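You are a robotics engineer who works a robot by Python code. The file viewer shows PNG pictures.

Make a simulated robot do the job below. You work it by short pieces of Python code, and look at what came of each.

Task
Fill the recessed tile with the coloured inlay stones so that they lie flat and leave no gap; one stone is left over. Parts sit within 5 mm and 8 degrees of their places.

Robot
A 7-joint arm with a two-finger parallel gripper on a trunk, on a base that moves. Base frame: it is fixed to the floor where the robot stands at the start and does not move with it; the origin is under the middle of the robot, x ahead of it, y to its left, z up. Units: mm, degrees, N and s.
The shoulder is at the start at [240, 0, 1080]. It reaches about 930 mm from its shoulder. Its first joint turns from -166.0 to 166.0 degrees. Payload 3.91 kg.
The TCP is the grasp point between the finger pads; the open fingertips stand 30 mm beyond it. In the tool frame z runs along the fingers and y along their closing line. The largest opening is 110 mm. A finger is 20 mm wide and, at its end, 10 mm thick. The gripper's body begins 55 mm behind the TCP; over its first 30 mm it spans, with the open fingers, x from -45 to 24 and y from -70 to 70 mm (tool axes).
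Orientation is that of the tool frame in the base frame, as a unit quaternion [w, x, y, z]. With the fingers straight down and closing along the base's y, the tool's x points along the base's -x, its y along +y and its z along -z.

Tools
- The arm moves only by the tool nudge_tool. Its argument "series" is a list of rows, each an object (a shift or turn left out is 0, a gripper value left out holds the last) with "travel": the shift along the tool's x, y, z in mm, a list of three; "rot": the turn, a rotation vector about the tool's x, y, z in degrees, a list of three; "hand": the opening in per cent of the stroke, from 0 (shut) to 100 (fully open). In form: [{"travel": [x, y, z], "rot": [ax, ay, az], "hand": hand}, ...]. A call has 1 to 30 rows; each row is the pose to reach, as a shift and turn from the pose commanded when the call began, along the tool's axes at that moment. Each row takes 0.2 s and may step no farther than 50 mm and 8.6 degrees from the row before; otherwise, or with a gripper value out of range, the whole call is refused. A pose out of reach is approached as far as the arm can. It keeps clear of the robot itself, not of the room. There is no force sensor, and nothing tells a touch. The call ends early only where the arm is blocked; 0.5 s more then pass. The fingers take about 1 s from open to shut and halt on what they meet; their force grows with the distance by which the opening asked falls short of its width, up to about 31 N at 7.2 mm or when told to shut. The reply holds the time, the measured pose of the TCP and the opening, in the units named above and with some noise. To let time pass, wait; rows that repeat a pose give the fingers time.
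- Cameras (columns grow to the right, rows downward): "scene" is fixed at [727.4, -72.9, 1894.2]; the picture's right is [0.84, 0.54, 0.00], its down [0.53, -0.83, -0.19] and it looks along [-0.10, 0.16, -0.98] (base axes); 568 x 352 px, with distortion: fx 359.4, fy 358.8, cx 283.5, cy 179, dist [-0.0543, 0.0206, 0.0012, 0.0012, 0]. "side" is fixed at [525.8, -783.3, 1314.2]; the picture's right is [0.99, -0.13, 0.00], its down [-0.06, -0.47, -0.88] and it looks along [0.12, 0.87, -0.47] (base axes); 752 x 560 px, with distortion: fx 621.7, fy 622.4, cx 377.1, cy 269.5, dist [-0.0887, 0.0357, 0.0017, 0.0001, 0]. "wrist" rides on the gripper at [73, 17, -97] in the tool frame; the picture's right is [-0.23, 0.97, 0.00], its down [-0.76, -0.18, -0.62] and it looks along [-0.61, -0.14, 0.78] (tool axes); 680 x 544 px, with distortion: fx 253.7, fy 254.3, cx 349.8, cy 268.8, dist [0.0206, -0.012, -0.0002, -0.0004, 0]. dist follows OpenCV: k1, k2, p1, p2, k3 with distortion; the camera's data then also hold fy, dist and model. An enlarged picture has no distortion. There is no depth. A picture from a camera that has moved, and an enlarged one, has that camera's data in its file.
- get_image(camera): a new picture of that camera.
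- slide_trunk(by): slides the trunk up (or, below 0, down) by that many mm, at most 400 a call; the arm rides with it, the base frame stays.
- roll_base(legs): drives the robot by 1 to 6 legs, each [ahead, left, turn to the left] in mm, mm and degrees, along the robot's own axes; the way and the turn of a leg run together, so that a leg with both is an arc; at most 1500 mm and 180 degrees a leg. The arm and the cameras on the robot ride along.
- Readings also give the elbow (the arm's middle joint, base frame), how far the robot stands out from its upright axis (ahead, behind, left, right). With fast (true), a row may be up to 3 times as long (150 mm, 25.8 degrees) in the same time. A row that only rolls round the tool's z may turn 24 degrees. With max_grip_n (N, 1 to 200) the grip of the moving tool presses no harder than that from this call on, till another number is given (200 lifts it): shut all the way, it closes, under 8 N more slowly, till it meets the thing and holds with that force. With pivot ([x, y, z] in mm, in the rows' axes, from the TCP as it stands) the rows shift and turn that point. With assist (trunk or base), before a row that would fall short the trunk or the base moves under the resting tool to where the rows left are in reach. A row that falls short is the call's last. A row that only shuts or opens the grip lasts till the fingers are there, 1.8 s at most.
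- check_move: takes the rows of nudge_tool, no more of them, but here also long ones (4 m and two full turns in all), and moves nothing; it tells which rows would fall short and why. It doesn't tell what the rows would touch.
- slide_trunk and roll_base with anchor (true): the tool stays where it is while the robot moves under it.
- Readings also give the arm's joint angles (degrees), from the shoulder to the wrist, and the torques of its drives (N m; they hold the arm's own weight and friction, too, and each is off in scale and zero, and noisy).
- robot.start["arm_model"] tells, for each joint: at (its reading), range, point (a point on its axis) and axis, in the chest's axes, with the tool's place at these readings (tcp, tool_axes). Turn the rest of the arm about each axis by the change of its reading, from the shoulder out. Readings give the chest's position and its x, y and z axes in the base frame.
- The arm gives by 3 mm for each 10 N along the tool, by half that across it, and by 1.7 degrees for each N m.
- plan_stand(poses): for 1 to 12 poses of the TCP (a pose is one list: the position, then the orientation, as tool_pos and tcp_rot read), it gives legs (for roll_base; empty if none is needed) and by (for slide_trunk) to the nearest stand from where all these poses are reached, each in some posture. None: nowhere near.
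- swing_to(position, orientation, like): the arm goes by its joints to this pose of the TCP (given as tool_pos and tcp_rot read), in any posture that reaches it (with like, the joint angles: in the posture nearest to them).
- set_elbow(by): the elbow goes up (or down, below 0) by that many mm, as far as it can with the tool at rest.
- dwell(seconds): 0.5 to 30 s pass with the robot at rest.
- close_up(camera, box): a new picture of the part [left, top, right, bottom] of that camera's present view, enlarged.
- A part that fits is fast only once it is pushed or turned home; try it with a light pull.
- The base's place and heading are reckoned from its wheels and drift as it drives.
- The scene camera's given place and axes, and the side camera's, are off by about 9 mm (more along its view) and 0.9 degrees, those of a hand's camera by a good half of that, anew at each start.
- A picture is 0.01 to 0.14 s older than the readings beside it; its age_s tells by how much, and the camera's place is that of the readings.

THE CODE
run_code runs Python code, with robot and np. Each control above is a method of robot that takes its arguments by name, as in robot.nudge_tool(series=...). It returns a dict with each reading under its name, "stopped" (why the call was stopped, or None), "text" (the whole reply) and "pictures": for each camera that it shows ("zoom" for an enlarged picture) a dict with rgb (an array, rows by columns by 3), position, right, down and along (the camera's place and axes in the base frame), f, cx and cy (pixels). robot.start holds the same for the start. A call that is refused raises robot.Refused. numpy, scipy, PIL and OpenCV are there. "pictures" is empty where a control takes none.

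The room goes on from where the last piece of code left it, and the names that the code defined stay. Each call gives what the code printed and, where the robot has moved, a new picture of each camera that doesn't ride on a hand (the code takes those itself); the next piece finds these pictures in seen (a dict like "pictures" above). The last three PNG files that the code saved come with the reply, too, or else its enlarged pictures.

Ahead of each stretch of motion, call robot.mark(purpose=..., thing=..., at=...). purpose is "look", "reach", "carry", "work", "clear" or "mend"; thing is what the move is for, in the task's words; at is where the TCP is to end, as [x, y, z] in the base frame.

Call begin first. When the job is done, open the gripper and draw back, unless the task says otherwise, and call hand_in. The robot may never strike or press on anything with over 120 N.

Request:
begin()

```text
The code runs in /workdir/runs/start0.
t: 0.0
tool_pos: [494.6, -169.6, 1057.4]
tcp_rot: [0.0, -0.001, 1.0, 0.0]
width: 110.1
joint angles: [102.3, 100.9, -61.0, 132.3, -61.8, 103.0, -143.9]
joint torques: [-0.37, 10.83, 6.05, -3.84, 0.13, -0.09, -0.11]
elbow: [194.2, -349.2, 1164.6]
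trunk travel left (down, up): [-595.0, 88.0]
robot x, y, heading: [-2.4, -0.6, -0.1]
stands out: [545.0, 340.0, 340.0, 424.0]
chest position: [140.8, -0.9, 1079.4]
chest axes: [[1.0, 0.0, 0.0], [0.0, 1.0, 0.0], [0.0, 0.0, 1.0]]
at 0 s; pictures: scene, side
```

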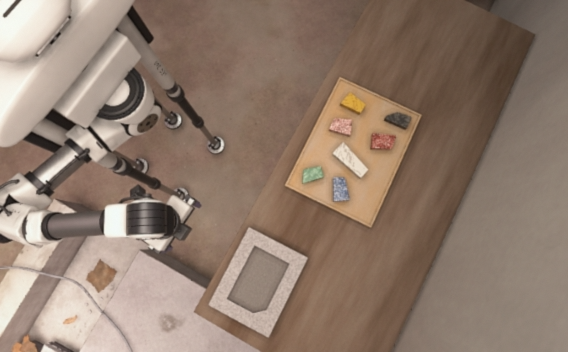

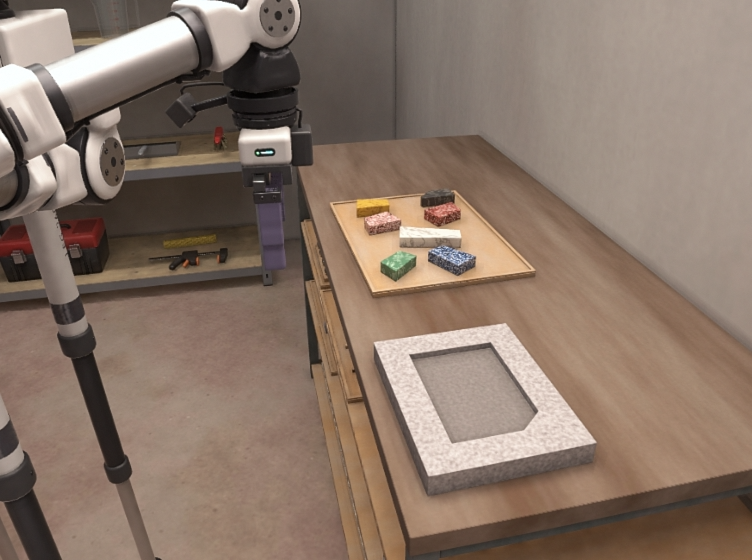

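```python
import numpy as np, cv2
from PIL import Image
print(robot.start.keys())
for k,v in robot.start.items():
    if k not in('pictures',): print(k, v)
for k,v in robot.start['pictures'].items():
    print(k,{a:b for a,b in v.items() if a!='rgb'})
z1=robot.close_up(camera='scene',box=[280,70,430,235])
z2=robot.close_up(camera='scene',box=[195,220,325,345])
for z in (z1,z2):
    p=z['pictures']['zoom']; print(p['rgb'].shape,{a:b for a,b in p.items() if a!='rgb'})
Image.fromarray(z1['pictures']['zoom']['rgb']).save('a.png')
Image.fromarray(z2['pictures']['zoom']['rgb']).save('b.png')
w=robot.get_image(camera='wrist')
Image.fromarray(w['pictures']['wrist']['rgb']).save('c.png')
```

```text
dict_keys(['stopped', 'text', 't', 'tool_pos', 'tcp_rot', 'width', 'joint angles', 'joint torques', 'elbow', 'trunk travel left (down, up)', 'robot x, y, heading', 'stands out', 'chest position', 'chest axes', 'pictures', 'arm_model'])
stopped None
text t: 0.0
tool_pos: [494.6, -169.6, 1057.4]
tcp_rot: [0.0, -0.001, 1.0, 0.0]
width: 110.1
joint angles: [102.3, 100.9, -61.0, 132.3, -61.8, 103.0, -143.9]
joint torques: [-0.37, 10.83, 6.05, -3.84, 0.13, -0.09, -0.11]
elbow: [194.2, -349.2, 1164.6]
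trunk travel left (down, up): [-595.0, 88.0]
robot x, y, heading: [-2.4, -0.6, -0.1]
stands out: [545.0, 340.0, 340.0, 424.0]
chest position: [140.8, -0.9, 1079.4]
chest axes: [[1.0, 0.0, 0.0], [0.0, 1.0, 0.0], [0.0, 0.0, 1.0]]
t 0.0
tool_pos [494.6, -169.6, 1057.4]
tcp_rot [0.0, -0.001, 1.0, 0.0]
width 110.1
joint angles [102.3, 100.9, -61.0, 132.3, -61.8, 103.0, -143.9]
joint torques [-0.37, 10.83, 6.05, -3.84, 0.13, -0.09, -0.11]
elbow [194.2, -349.2, 1164.6]
trunk travel left (down, up) [-595.0, 88.0]
robot x, y, heading [-2.4, -0.6, -0.1]
stands out [545.0, 340.0, 340.0, 424.0]
chest position [140.8, -0.9, 1079.4]
chest axes [[1.0, 0.0, 0.0], [0.0, 1.0, 0.0], [0.0, 0.0, 1.0]]
arm_model {'at': [102.31, 100.9, -60.97, 132.27, -61.8, 103.02, -143.9], 'range': [[-164.0, 164.0], [-66.0, 124.0], [-147.0, 147.0], [2.0, 147.0], [-164.0, 164.0], [-115.0, 115.0], [-172.0, 172.0]], 'point': [[100.0, 0.0, 100.0], [100.0, 0.0, 0.0], [77.4, -103.6, 20.4], [55.5, -348.8, 84.9], [161.5, -310.0, 127.1], [354.2, -169.6, 182.3], [354.2, -169.6, 112.3]], 'axis': [[0.0, 0.0, -1.0], [-0.977, 0.2131, 0.0], [-0.2093, -0.9594, 0.1892], [-0.4388, 0.265, 0.8586], [0.7874, 0.5738, 0.2253], [-0.5889, 0.8082, 0.0], [0.0, 0.0, -1.0]], 'slides': [False, False, False, False, False, False, False], 'tcp': [354.2, -169.6, -22.7], 'tool_axes': [[-1.0, 0.0003, 0.0], [0.0003, 1.0, 0.0], [0.0, 0.0, -1.0]]}
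scene {'position': array([ 727.4,  -72.9, 1894.2]), 'right': array([0.8431, 0.5377, 0.    ]), 'down': array([ 0.5278, -0.8276, -0.1911]), 'along': array([-0.1028,  0.1611, -0.9816]), 'f': 359.4, 'cx': 283.5, 'cy': 179.0, 'fy': 358.8, 'dist': array([-0.0543,  0.0206,  0.0012,  0.0012,  0.    ]), 'model': 'radial', 'age_s': 0.035}
wrist {'position': array([ 420.9, -152.5, 1152.4]), 'right': array([2.281e-01, 9.737e-01, 7.000e-04]), 'down': array([ 0.7612, -0.1787,  0.6235]), 'along': array([ 0.6072, -0.1417, -0.7819]), 'f': 253.7, 'cx': 349.8, 'cy': 268.8, 'fy': 254.3, 'dist': array([ 0.0206, -0.012 , -0.0002, -0.0004,  0.    ]), 'model': 'radial', 'age_s': 0.042}
side {'position': array([ 525.8, -783.3, 1314.2]), 'right': array([ 0.9914, -0.1311,  0.    ]), 'down': array([-0.0619, -0.4678, -0.8817]), 'along': array([ 0.1156,  0.8741, -0.4719]), 'f': 621.7, 'cx': 377.1, 'cy': 269.5, 'fy': 622.4, 'dist': array([-0.0887,  0.0357,  0.0017,  0.0001,  0.    ]), 'model': 'radial', 'age_s': 0.035}
(351, 568, 3) {'position': array([ 727.4,  -72.9, 1894.2]), 'right': array([0.8431, 0.5377, 0.    ]), 'down': array([ 0.5278, -0.8276, -0.1911]), 'along': array([-0.1028,  0.1611, -0.9816]), 'f': 754.7, 'cx': 132.0, 'cy': 232.3, 'age_s': 0.035}
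(351, 568, 3) {'position': array([ 727.4,  -72.9, 1894.2]), 'right': array([0.8431, 0.5377, 0.    ]), 'down': array([ 0.5278, -0.8276, -0.1911]), 'along': array([-0.1028,  0.1611, -0.9816]), 'f': 991.7, 'cx': 350.1, 'cy': -113.6, 'age_s': 0.035}
at 0 s; pictures: a.png, b.png, c.png
```

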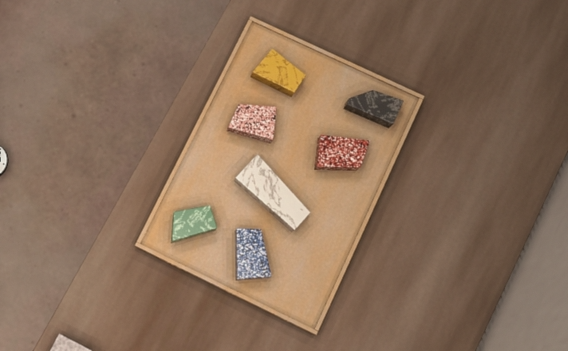

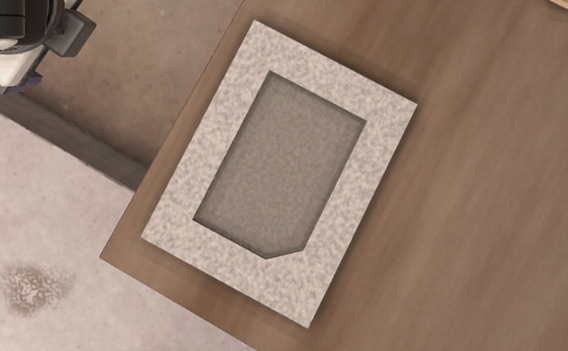

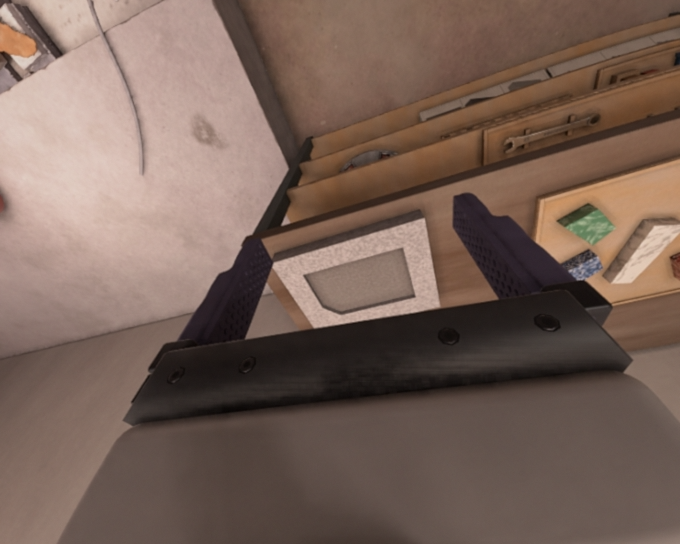

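```python
import pickle
Z={}
def zoom(cam,box,name=None):
    r=robot.close_up(camera=cam,box=box)
    p=r['pictures']['zoom']
    if name: Z[name]=p
    return p
def save(p,fn,s=1):
    im=p['rgb'] if isinstance(p,dict) else p
    if s!=1: im=cv2.resize(im,None,fx=s,fy=s,interpolation=cv2.INTER_CUBIC)
    Image.fromarray(im).save(fn)
a=zoom('scene',[325,85,420,143],'sc1')
b=zoom('scene',[315,110,410,168],'sc2')
c=zoom('scene',[292,148,387,206],'sc3')
for p in (a,b,c): print(p['f'],p['cx'],p['cy'],p['rgb'].shape)
save(a,'a.png',2);save(b,'b.png',2);save(c,'c.png',2)
```

```text
2118.9 -245.1 562.6 (351, 568, 3)
2128.2 -186.9 414.5 (351, 568, 3)
2139.6 -50.6 187.5 (351, 568, 3)
at 0 s; pictures: a.png, b.png, c.png
```

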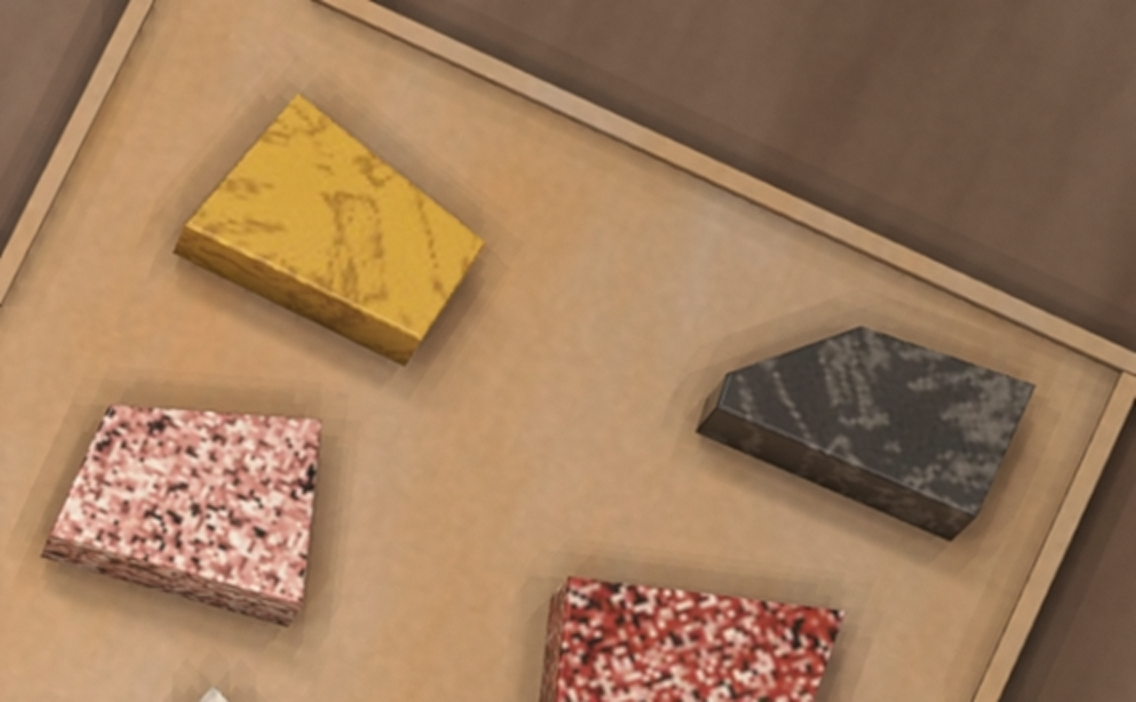

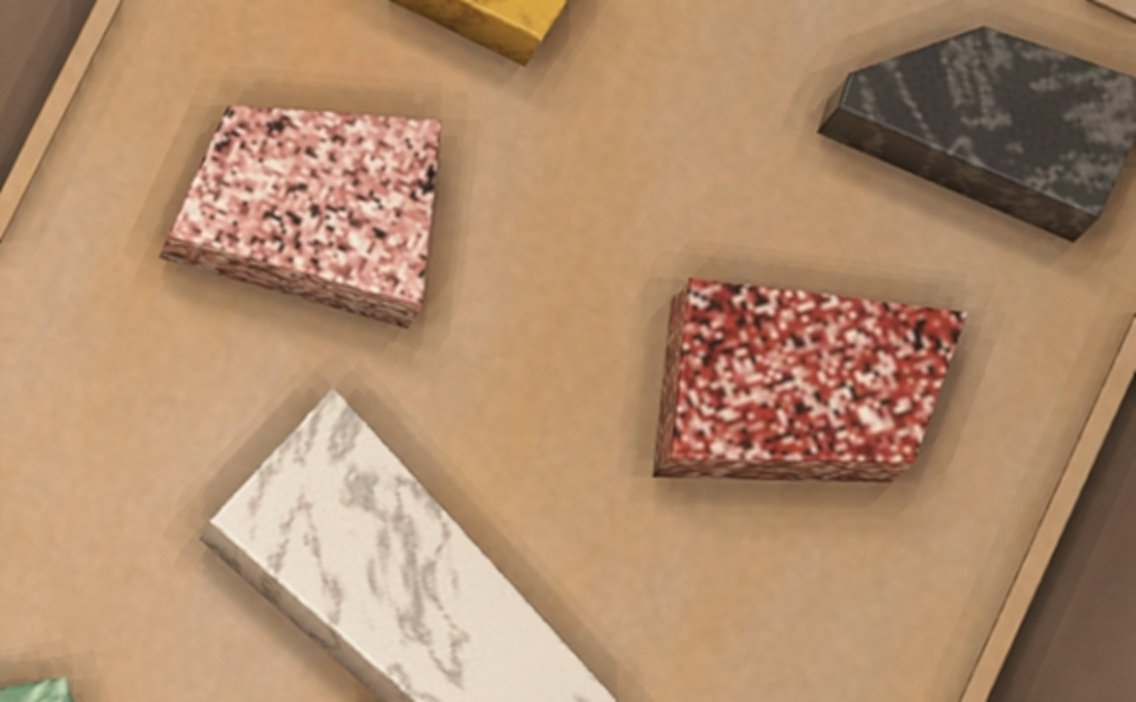

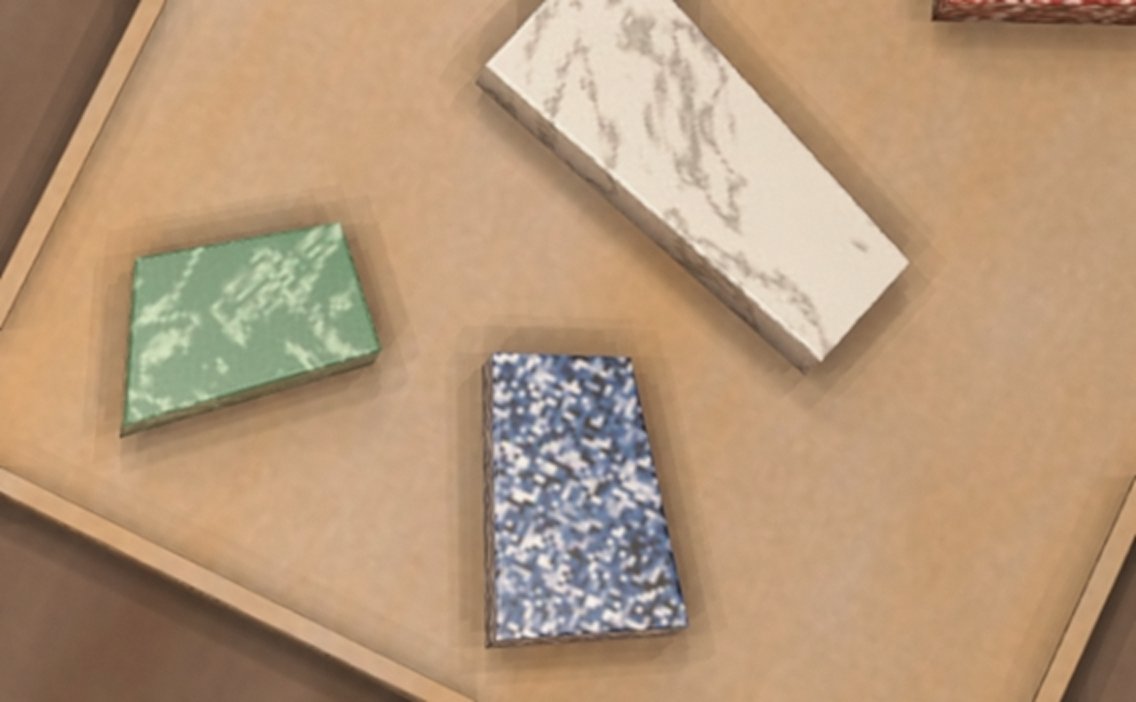

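```python
a=zoom('scene',[215,240,300,320],'sc4')
b=zoom('side',[340,180,490,290],'sd1')
c=zoom('side',[365,315,605,500],'sd2')
for p in (a,b,c): print(p['f'],p['cx'],p['cy'],p['rgb'].shape)
save(a,'a.png',2);save(b,'b.png',2);save(c,'c.png',2)
```

```text
1551.1 397.6 -264.0 (351, 568, 3)
3101.3 185.7 453.6 (561, 752, 3)
1841.2 49.4 -134.6 (561, 752, 3)
at 0 s; pictures: a.png, b.png, c.png
```

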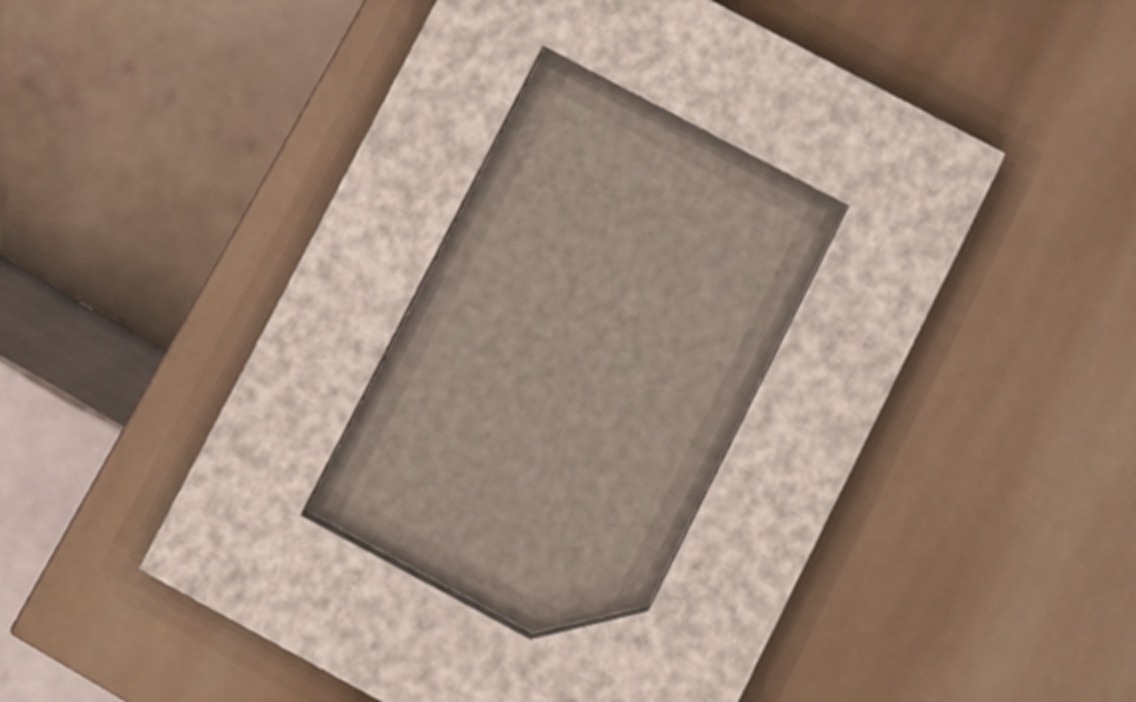

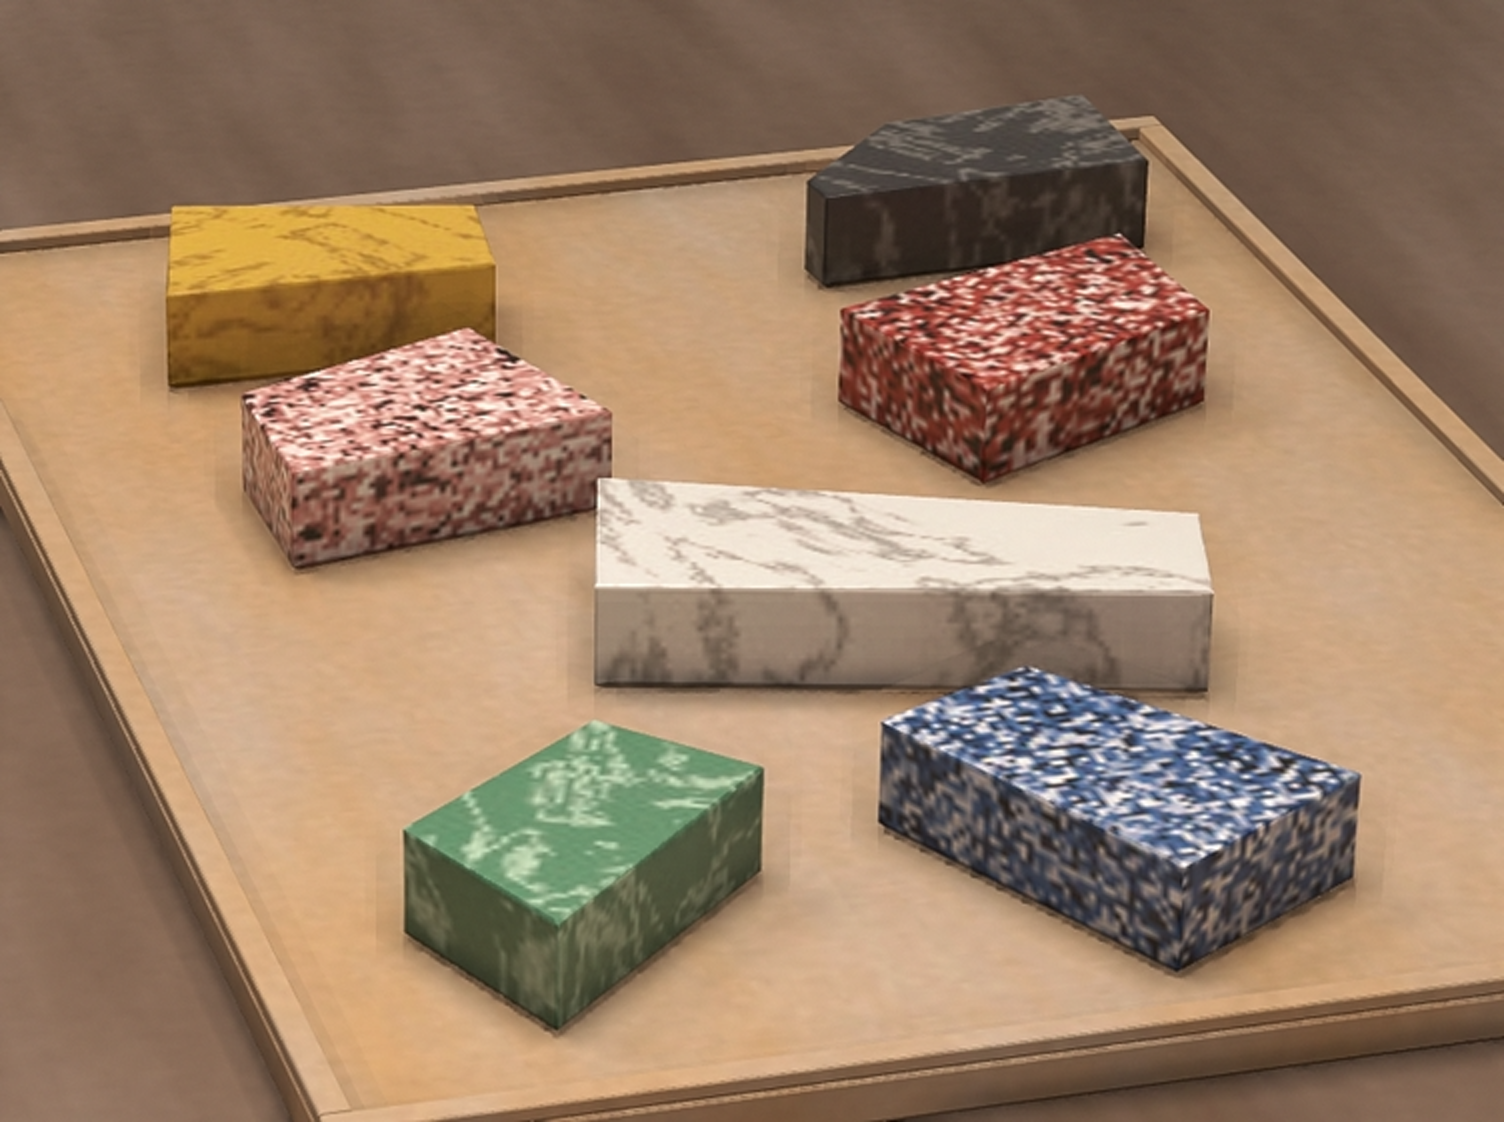

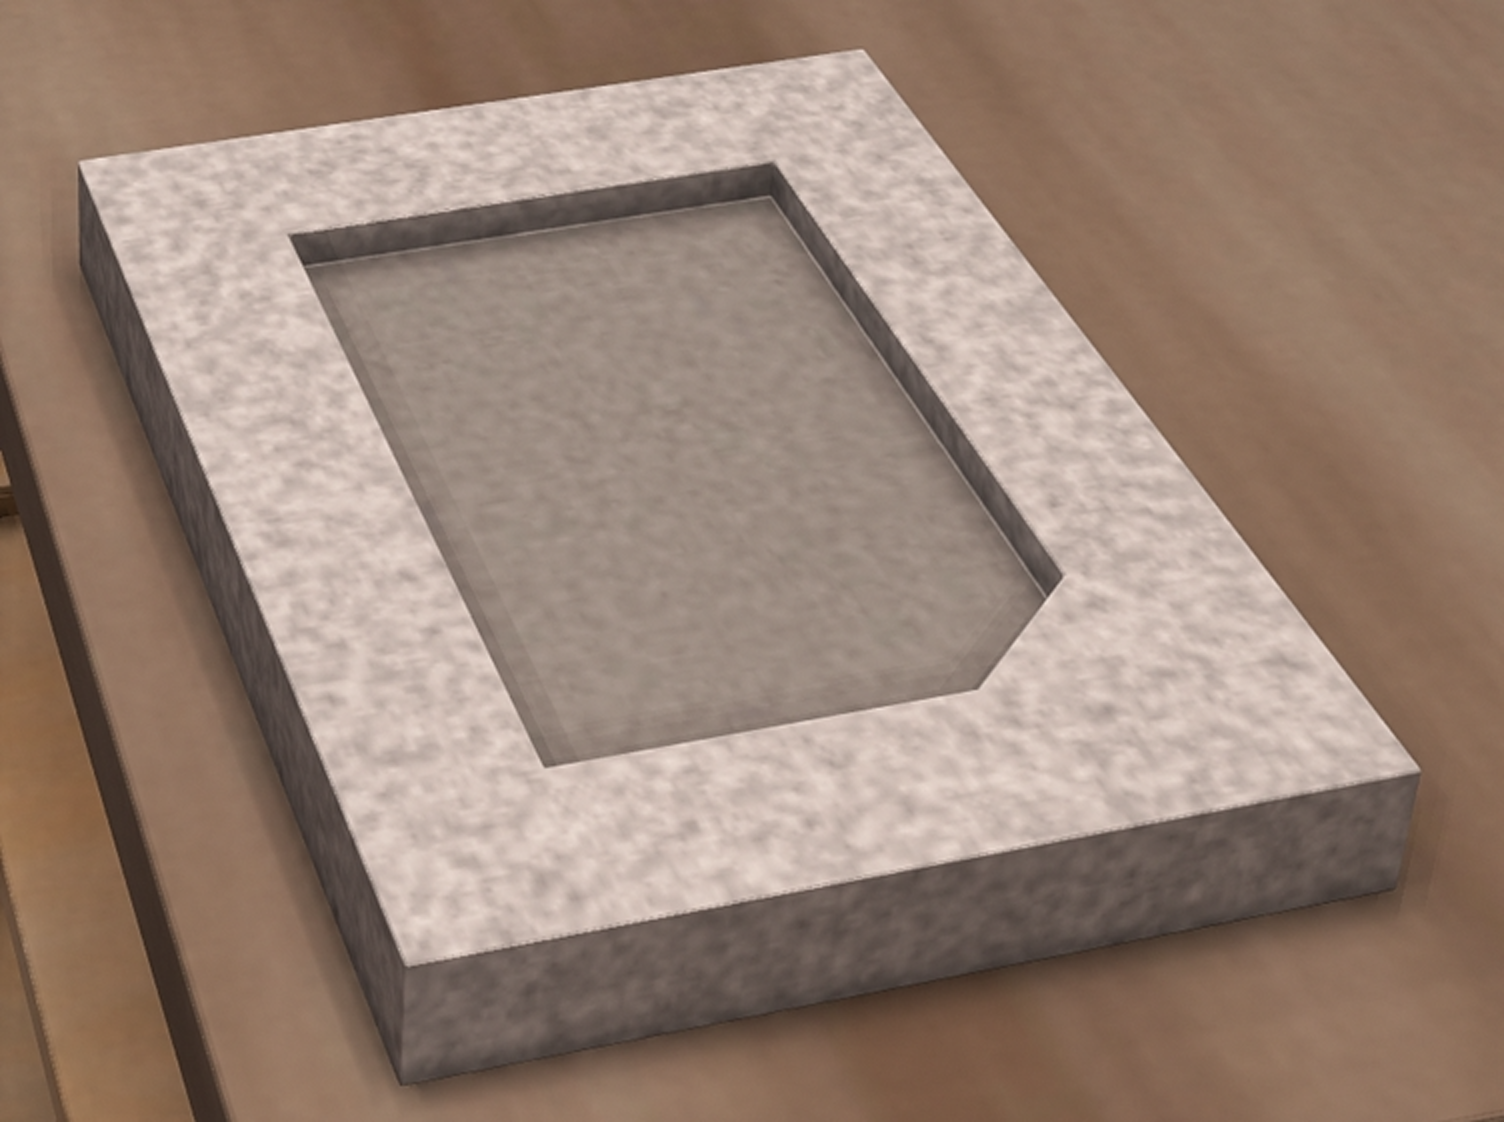

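```python
from scipy.optimize import least_squares
from scipy.spatial.transform import Rotation as Rot
def camR(p): 
    R=np.stack([p['right'],p['down'],p['along']],1)
    U,_,Vt=np.linalg.svd(R); return U@Vt
obs=[] # (pic, cam, name, uv)
def add(pic,cam,d,s=2):
    for n,uv in d.items(): obs.append((pic,cam,n,(np.array(uv,float)+0.5)/s-0.5))
def poly(n,pts,suf=''): return {f'{n}{i}{suf}':p for i,p in enumerate(pts) if p is not None}
add('sc1','scene',{**poly('Y',[(299,94),(485,241),(419,341),(186,224)]),**poly('K',[(861,326),(1035,384),(976,517),(719,405),(728,374)]),**poly('P',[(110,405),(321,419),(303,602),(50,536)])})
add('sc2','scene',{**poly('R',[(690,278),(967,312),(912,463),(671,459)]),'W0':(334,388),'W3':(210,522)})
add('sc3','scene',{**poly('G',[(136,259),(341,222),(380,349),(125,428)]),**poly('B',[(492,353),(631,357),(687,626),(497,640)]),'W3':(486,66),'W1':(909,262),'W2':(821,361)})
add('sc4','scene',{**poly('C',[(543,45),(848,206),(649,609),(531,638),(302,515)]),'T1':(1005,153),'T3':(140,569)})
add('sd1','side',{**poly('Y',[(172,206),(477,205),(495,264),(167,296)]),'Y3b':(169,387),
 **poly('K',[(886,124),(1083,96),(1147,160),(826,196),(808,181)]),'K3b':(825,286),'K4b':(807,270),
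 **poly('P',[(243,397),(468,328),(611,410),(296,473)]),'P3b':(298,568),
 **poly('R',[(840,311),(1119,234),(1209,310),(986,389)]),'R3b':(984,484),'R2b':(1204,402),'R0b':(839,403),
 **poly('W',[(598,479),(1198,514),(1213,593),(596,586)]),'W3b':(596,685),'W2b':(1208,690),
 **poly('G',[(404,831),(595,720),(763,767),(559,923)]),'G3b':(558,1030),'G0b':(405,933),'G2b':(760,870),
 **poly('B',[(882,720),(1028,666),(1360,775),(1184,866)]),'B3b':(1178,971),'B2b':(1353,877),'B0b':(879,821)})
add('sd2','side',{**poly('C',[(289,235),(775,161),(1064,575),(978,688),(545,767)]),'C1b':(771,196),**poly('T',[(79,161),(863,49),(1420,771),(407,966)]),'T3b':(402,1085),'T2b':(1397,888)})
def proj(p,X,d=None):
    R=camR(p); pos=np.array(p['position'],float)
    if d is not None:
        pos=pos+R@d[:3]; R=R@Rot.from_rotvec(np.radians(d[3:6])).as_matrix()
    c=(np.atleast_2d(X)-pos)@R
    x=c[:,0]/c[:,2]; y=c[:,1]/c[:,2]
    if 'dist' in p:
        k1,k2,p1,p2,k3=p['dist']; r2=x*x+y*y; k=1+k1*r2+k2*r2**2+k3*r2**3
        x,y=x*k+2*p1*x*y+p2*(r2+2*x*x), y*k+p1*(r2+2*y*y)+2*p2*x*y
    return np.stack([p['f']*x+p['cx'],p.get('fy',p['f'])*y+p['cy']],1)
def ray(p,uv,d=None):
    R=camR(p); pos=np.array(p['position'],float)
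    if d is not None:
        pos=pos+R@d[:3]; R=R@Rot.from_rotvec(np.radians(d[3:6])).as_matrix()
    uv=np.atleast_2d(np.array(uv,float))
    if 'dist' in p:
        K=np.array([[p['f'],0,p['cx']],[0,p.get('fy',p['f']),p['cy']],[0,0,1]])
        xy=cv2.undistortPoints(uv.reshape(-1,1,2),K,np.array(p['dist'])).reshape(-1,2)
    else: xy=(uv-[p['cx'],p['cy']])/p['f']
    return pos,np.c_[xy,np.ones(len(xy))]@R.T
def onplane(p,uv,z,d=None):
    o,v=ray(p,uv,d); return o+v*((z-o[2])/v[:,2])[:,None]
names=sorted({n.rstrip('b') for _,_,n,_ in obs})
def zkey(n):
    b=n.endswith('b')
    if n[0]=='C': return 3 if b else 2
    if n[0]=='T': return 4 if b else 2
    return 1 if b else 0
cams=['scene','side','wrist']
def unpack(x):
    D={c:x[6*i:6*i+6] for i,c in enumerate(cams)}
    zs=x[18:23]; xy={n:x[23+2*i:25+2*i] for i,n in enumerate(names)}
    return D,zs,xy
SIG={'scene':np.array([5,5,8,.55,.55,.55]),'side':np.array([5,5,8,.55,.55,.55]),'wrist':np.array([3,3,4.5,.33,.33,.33])}
def res(x):
    D,zs,xy=unpack(x); r=[]
    for pic,c,n,uv in obs:
        X=np.r_[xy[n.rstrip('b')],zs[zkey(n)]]
        r.extend((proj(Z[pic],X,D[c])[0]-uv)/0.7)
    for c in cams: r.extend(D[c]/SIG[c])
    return np.array(r)
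x0=np.r_[np.zeros(18),[880,860,880,870,850]]
init={}
for pic,c,n,uv in obs:
    if not n.endswith('b') and n not in init: init[n]=onplane(Z[pic],uv,880)[0,:2]
x0=np.r_[x0,np.concatenate([init[n] for n in names])]
sol=least_squares(res,x0)
D,zs,xy=unpack(sol.x)
np.set_printoptions(precision=2,suppress=True,linewidth=150)
print(D,zs,np.sqrt(np.mean(sol.fun**2)),np.abs(sol.fun).max())
def getpoly(k): return np.array([xy[n] for n in names if n[0]==k])
def desc(P):
    e=np.roll(P,-1,0)-P; L=np.linalg.norm(e,axis=1); a=np.degrees(np.arctan2(e[:,1],e[:,0]))
    ang=180-np.abs(((a-np.roll(a,1))+180)%360-180)
    A=0.5*abs(np.sum(P[:,0]*np.roll(P[:,1],-1)-P[:,1]*np.roll(P[:,0],-1)))
    return L,ang,a,A
for k in 'YKPRWGBCT':
    P=getpoly(k); L,ang,a,A=desc(P)
    print(k,'c',P.mean(0),'L',L,'ang',ang,'dir',a,'A',round(A))
print(getpoly('C'))
```

```text
{'scene': array([-0.28, -0.4 ,  0.46, -0.81, -0.3 , -0.11]), 'side': array([ 0.49, -0.02, -0.46,  0.19, -0.04,  0.6 ]), 'wrist': array([-0., -0.,  0., -0.,  0., -0.])} [833.03 812.97 832.03 822.6  803.34] 0.4368340308225118 1.4794505411362429
Y c [675.08 408.12] L [63.76 33.2  68.63 48.33] ang [89.19 96.59 96.33 77.89] dir [  -8.33  -91.74 -175.41   82.48] A 2673
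K c [813.86 438.9 ] L [47.37 40.27 72.24  9.1  38.07] ang [139.97  83.67  91.22  95.91 129.23] dir [  12.76  -83.57 -172.35  103.56   52.8 ] A 2384
P c [679.34 323.79] L [55.47 50.12 67.47 39.13] ang [110.52  86.5   82.06  80.91] dir [  28.8   -64.7  -162.64   98.28] A 2691
R c [812.31 349.39] L [72.05 43.51 62.11 48.58] ang [ 90.98  75.2  110.82  83.  ] dir [  25.44  -79.36 -148.54  114.46] A 3013
W c [760.99 243.88] L [113.3   34.45 112.52  48.27] ang [82.8  97.4  89.61 90.19] dir [-17.2  -99.8  169.81  80.  ] A 4651
G c [684.53 145.68] L [53.19 34.09 67.59 42.86] ang [104.51  95.45  90.97  69.06] dir [  43.04  -41.51 -130.53  118.53] A 2255
B c [778.5  151.64] L [34.89 68.98 47.67 72.68] ang [ 88.35 102.2   84.09  85.36] dir [  30.32  -47.47 -143.38  121.97] A 2903
C c [ 726.16 -215.55] L [115.26 144.46  39.18  85.25 169.77] ang [ 89.98  90.01 130.05 140.    89.95] dir [   5.61  -84.37 -134.32 -174.32   95.63] A 19181
T c [ 719.44 -204.29] L [192.65 248.06 192.44 248.22] ang [89.97 89.98 90.07 89.98] dir [   5.53  -84.48 -174.42   95.56] A 47779
[[ 653.82 -125.41]
 [ 768.52 -114.14]
 [ 782.69 -257.9 ]
 [ 755.31 -285.93]
 [ 670.48 -294.37]]
at 0 s; pictures: none, as the robot has not moved
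```

```python
def R2(a): a=np.radians(a); return np.array([[np.cos(a),-np.sin(a)],[np.sin(a),np.cos(a)]])
def centroid(P):
    Q=np.roll(P,-1,0); c=P[:,0]*Q[:,1]-Q[:,0]*P[:,1]; return ((P+Q)*c[:,None]).sum(0)/(3*c.sum())
def layout(POL,verbose=True):
    C=POL['C']; ks='WKGRYB'
    S={k:POL[k]-centroid(POL[k]) for k in ks}
    wall=[('W',2,0),('W',3,1),('W',1,4),('K',3,1),('K',4,2),('K',0,3),('G',1,3),('G',2,4),('R',2,4),('Y',1,1),('B',2,1)]
    pair=[('R',3,'W',0),('Y',0,'W',0),('Y',3,'R',0),('Y',2,'B',1),('B',3,'K',2),('K',1,'G',0),('R',1,'G',3)]
    def dist(p,P,i):
        a=P[i];b=P[(i+1)%len(P)];t=(b-a)/np.linalg.norm(b-a);n=np.array([-t[1],t[0]]) # outward for clockwise
        return (p-a)@n
    def pl(x): return {k:S[k]@R2(x[3*i+2]).T+x[3*i:3*i+2] for i,k in enumerate(ks)}
    def r(x):
        P=pl(x); o=[]
        for k,e,w in wall:
            for j in (e,(e+1)%len(P[k])): o.append(-dist(P[k][j],C,w)-x[18])
        for k,e,k2,e2 in pair:
            for j in (e,(e+1)%len(P[k])): o.append(dist(P[k][j],P[k2],e2)-x[19])
        o.append(dist(P['B'][0],P['G'],0)-x[19]);o.append(dist(P['B'][1],P['R'],0)-x[19])
        return np.array(o)
    x0=[715,-140,-164, 745,-270,173, 685,-265,-133, 680,-190,-116, 745,-185,7, 745,-225,59,1,2]
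    s=least_squares(r,x0)
    if verbose: print('gaps',s.x[18:],'res',s.fun)
    return {k:s.x[3*i:3*i+3] for i,k in enumerate(ks)},pl(s.x),S
POL={k:getpoly(k) for k in 'YKPRWGBCT'}
TG,PL,S=layout(POL)
print(TG)
col={'W':(230,230,220),'K':(60,60,60),'G':(60,160,90),'R':(190,40,40),'Y':(220,180,30),'B':(60,90,190),'P':(230,150,150)}
def drawlay(PL,C,extra=[]):
    im=np.full((900,800,3),150,np.uint8); c=C.mean(0)
    f=lambda P:np.int32(np.c_[400+(P[:,0]-c[0])*4,500-(P[:,1]-c[1])*4]*8)
    cv2.fillPoly(im,[f(C)],(255,255,255),cv2.LINE_AA,3)
    for k,P in PL.items():
        cv2.fillPoly(im,[f(P)],col[k],cv2.LINE_AA,3)
        for i,p in enumerate(P):
            q=f((p*0.8+0.2*P.mean(0))[None])[0]//8; cv2.putText(im,f'{k}{i}',(int(q[0])-12,int(q[1])+5),0,0.5,(0,0,0) if k!='K' else (255,255,255),1)
    for P in extra: cv2.polylines(im,[f(P)],True,(255,0,255),1,cv2.LINE_AA,3)
    return im
save(drawlay(PL,POL['C']),'a.png')
b=zoom('side',[215,150,340,280],'sdF')
save(b,'b.png',2)
c=zoom('wrist',[200,170,540,380],'w0')
save(c,'c.png',2)
```

```text
gaps [1.39 1.29] res [-0.08  0.04  0.05 -0.05  0.1  -0.09  0.23  0.09  0.1   0.05 -0.01 -0.05 -0.27  0.19  0.3   0.01 -0.16 -0.09 -0.19  0.06 -0.17 -0.04 -0.03 -0.05
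  0.05 -0.01 -0.13 -0.    0.1  -0.07  0.13 -0.13  0.19  0.23 -0.1   0.04 -0.08 -0.13]
{'W': array([ 716.47, -141.6 , -164.26]), 'K': array([ 739.27, -266.27,  172.97]), 'G': array([ 686.64, -260.1 , -133.59]), 'R': array([ 684.99, -195.4 , -115.89]), 'Y': array([ 739.1 , -184.97,    6.93]), 'B': array([ 744.76, -226.83,   58.85])}
at 0 s; pictures: a.png, b.png, c.png
```

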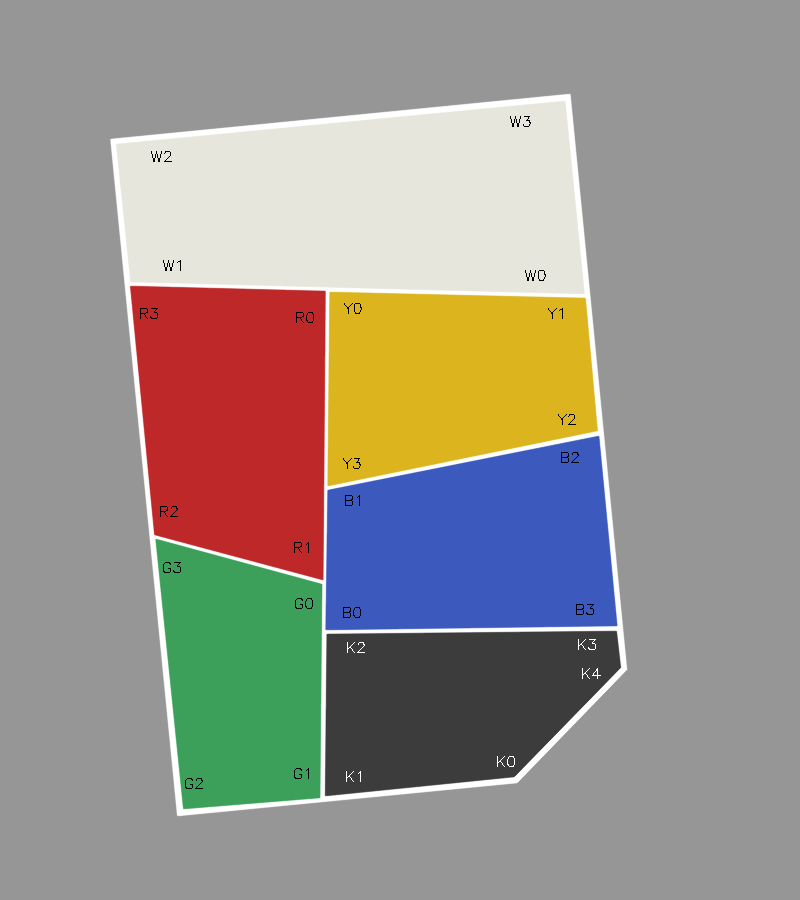

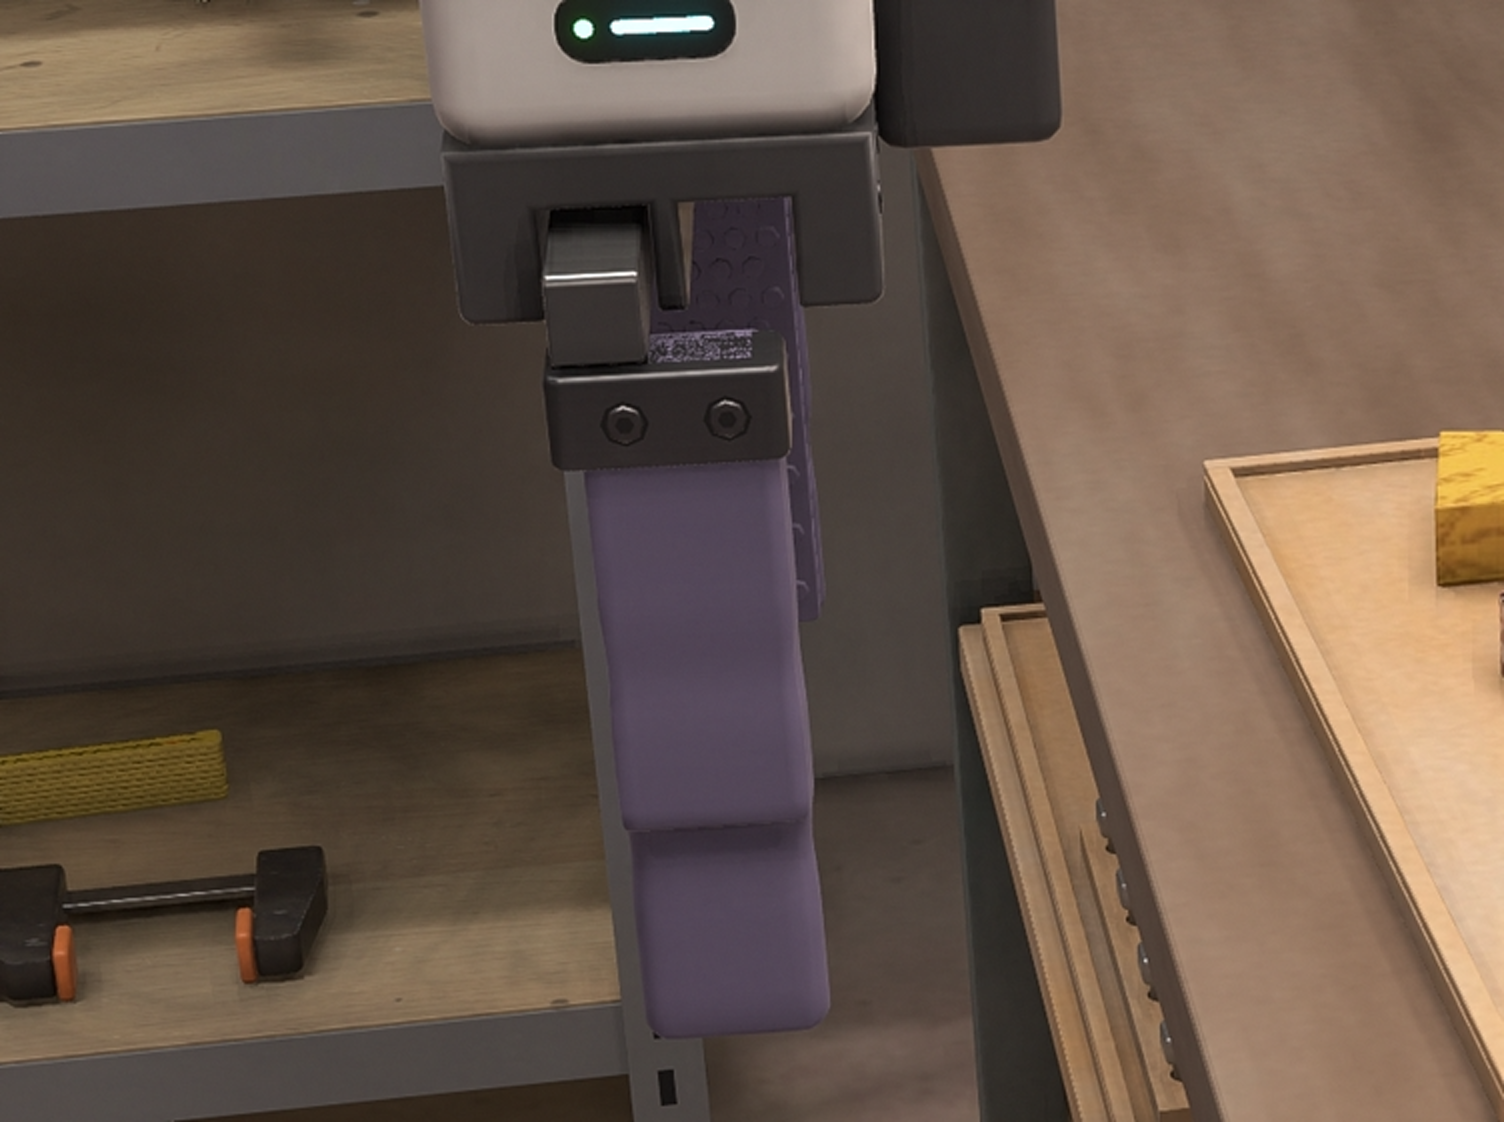

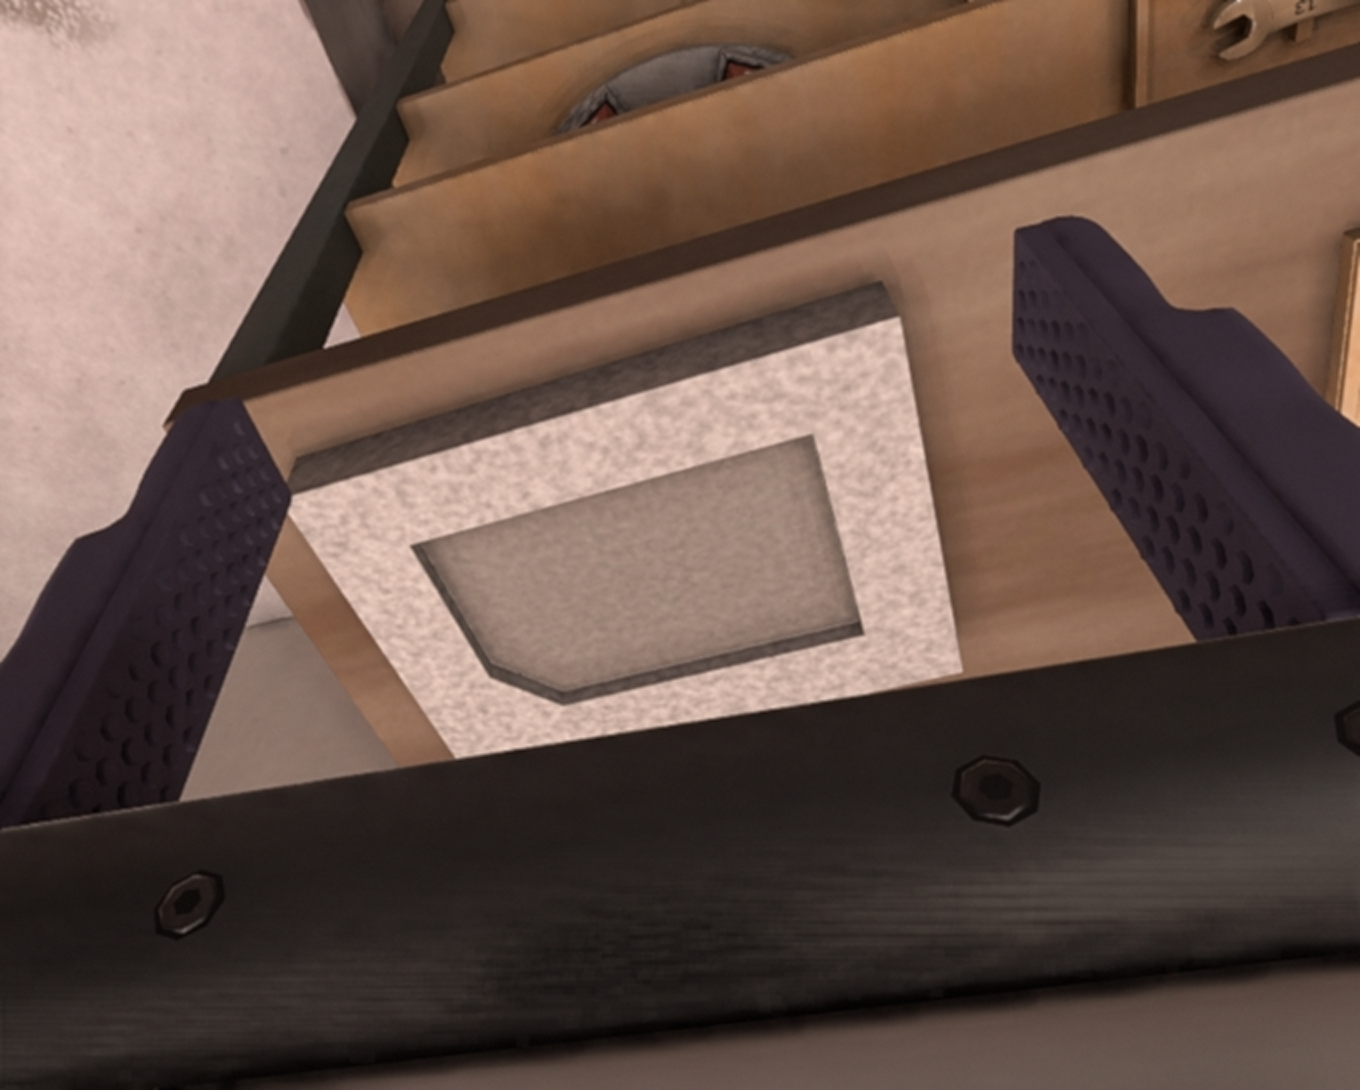

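```python
for i in range(6):
    r=robot.get_image(camera='wrist'); p=r['pictures']['wrist']
    print([ (k,r[k]) for k in ('t','tool_pos','tcp_rot','width','robot x, y, heading','chest position') if k in r], p['position'],p['along']*100,p['right']*100)
print(r.keys()); print(r['text'])
print(Z['w0']['position'],Z['w0']['f'],Z['w0']['cx'],Z['w0']['cy'])
c=zoom('wrist',[520,160,680,310],'w1')
save(c,'c.png',2)
im=robot.get_image(camera='side')['pictures']['side']
# bench front edge
print(onplane(Z['sc4'],[[6,315],[180,0]],803,D['scene']))
print(onplane(robot.start['pictures']['scene'],[[195,312],[372,0],[535,35]],803,D['scene']))
```

```text
[] [ 420.9 -152.5 1152.4] [ 60.72 -14.17 -78.19] [22.81 97.37  0.07]
[] [ 420.9 -152.5 1152.4] [ 60.72 -14.17 -78.19] [22.81 97.37  0.07]
[] [ 420.9 -152.5 1152.4] [ 60.72 -14.17 -78.19] [22.81 97.37  0.07]
[] [ 420.9 -152.5 1152.4] [ 60.72 -14.17 -78.19] [22.81 97.37  0.07]
[] [ 420.9 -152.5 1152.4] [ 60.72 -14.17 -78.19] [22.81 97.37  0.07]
[] [ 420.9 -152.5 1152.4] [ 60.72 -14.17 -78.19] [22.81 97.37  0.07]
dict_keys(['stopped', 'text', 'taken', 'pictures'])
taken
[ 420.9 -152.5 1152.4] 510.8 299.6 260.1
[[ 608.39 -383.74  803.  ]
 [ 589.83 -148.29  803.  ]]
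[[ 611.95 -382.42  803.  ]
 [ 533.56  782.34  803.  ]
 [1067.37  973.44  803.  ]]
at 0 s; pictures: c.png
```

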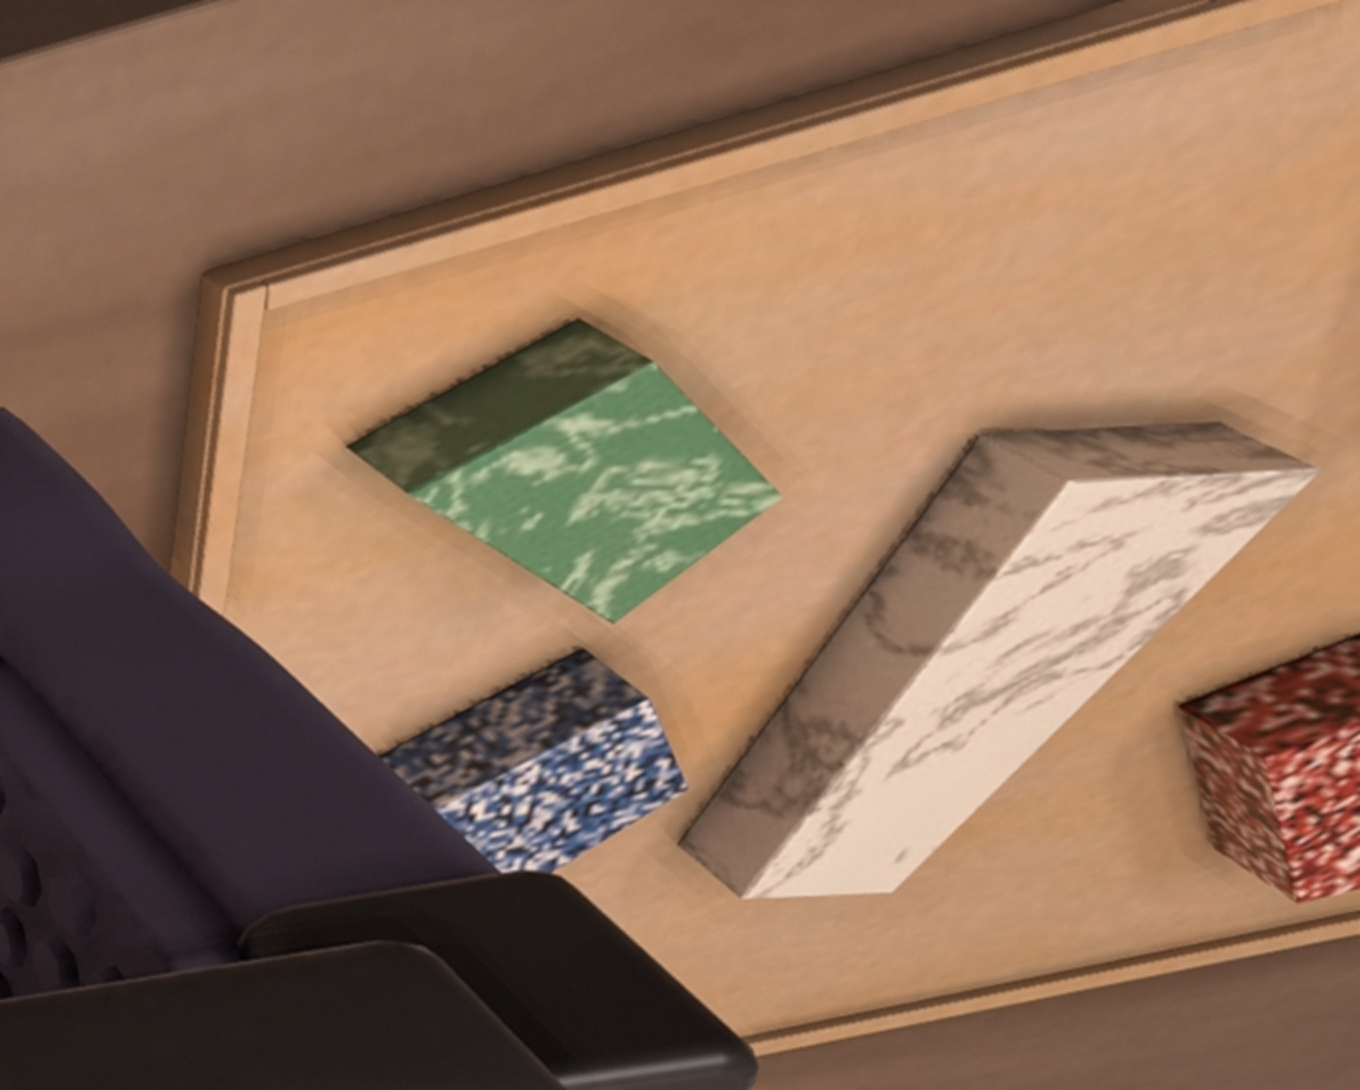

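```python
add('w0','wrist',{'C0':(813,434),'C1':(864,635),'C2':(564,705),'C3':(491,677),'C4':(411,546),'T0':(901,318),'T1':(963,672),'T3':(293,494),'T0b':(884,282),'T3b':(296,457)})
add('w1','wrist',{'G0':(654,362),'G1':(782,494),'G2':(612,624),'G3':(409,495),'G0b':(580,318),'G3b':(347,446),'W0':(1317,469),'W1':(892,891),'W2':(744,897),'W3':(1068,481),'W2b':(679,845),'W0b':(1219,422),'B0':(648,699),'B1':(688,788),'B0b':(584,648)})
sol=least_squares(res,sol.x); D,zs,xy=unpack(sol.x)
print(D,zs,np.sqrt(np.mean(sol.fun**2)),np.abs(sol.fun).max())
POL={k:getpoly(k) for k in 'YKPRWGBCT'}
TG,PL,S=layout(POL)
def Rpsi(psi): return Rot.from_euler('z',psi,degrees=True).as_matrix()@np.diag([-1.,1,-1])
def quat(R): q=Rot.from_matrix(R).as_quat(); return [float(q[3]),float(q[0]),float(q[1]),float(q[2])]
def Rq(q): return Rot.from_quat([q[1],q[2],q[3],q[0]]).as_matrix()
# finger corners vs wrist picture
tp=np.array(robot.start['tool_pos']);Rt=Rq(robot.start['tcp_rot'])
for x in (10,-10):
    for y in (55,-55): print(x,y,(proj(Z['w0'],tp+Rt@[x,y,30],D['wrist'])+.5)*2-.5, (proj(Z['sdF'],tp+Rt@[x,y,30],D['side'])+.5)*2-.5)
PSI={'W':(-13.7,-178),'K':(10.2,-176.8),'Y':(-94.6,-87.7),'B':(-146.5,-87.6),'G':(46.25,-87.3),'R':(28.45,-87.4)}
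poses=[]
for k,(a,b) in PSI.items():
    poses.append([*map(float,centroid(POL[k])),float(zs[0]+23)]+quat(Rpsi(a)))
    poses.append([*map(float,TG[k][:2]),float(zs[0]+33)]+quat(Rpsi(b)))
print(robot.plan_stand(poses=poses))
print(onplane(robot.start['pictures']['scene'],[[216,146],[172,120],[140,165],[183,195]],0,D['scene']))
```

```text
{'scene': array([ 2.17, -2.89,  2.93, -0.81, -0.39, -0.18]), 'side': array([ 0.5 ,  3.29,  2.28,  0.18, -0.14,  0.58]), 'wrist': array([-1.07,  0.9 , -2.42, -0.11, -0.02,  0.15])} [826.97 806.94 826.42 817.   797.59] 0.7350112003664835 6.396061269599127
gaps [1.29 1.39] res [ 0.09  0.04  0.07  0.02  0.12 -0.05  0.18  0.02  0.07 -0.03 -0.01 -0.06 -0.1   0.26  0.15 -0.02 -0.18 -0.13 -0.18  0.03 -0.19 -0.08  0.07  0.07
  0.01 -0.03 -0.12 -0.04  0.05 -0.08  0.09 -0.15  0.14  0.08 -0.01  0.19 -0.15 -0.11]
10 55 [[1000.73  232.52]] [[657.4  606.21]]
10 -55 [[225.15 400.67]] [[637.07 979.21]]
-10 55 [[999.82 363.24]] [[807.71 596.81]]
-10 -55 [[282.84 505.89]] [[810.84 966.96]]
{'stopped': None, 'text': 'legs: [[150.0, 75.0, 0.0]]\nby: 0.0', 'legs': [[150.0, 75.0, 0.0]], 'by': 0.0, 'pictures': {}}
[[ 123.43  166.32    0.  ]
 [-170.56  157.      0.  ]
 [-167.8  -146.1     0.  ]
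 [ 128.29 -151.88    0.  ]]
at 0 s; pictures: scene, side
```

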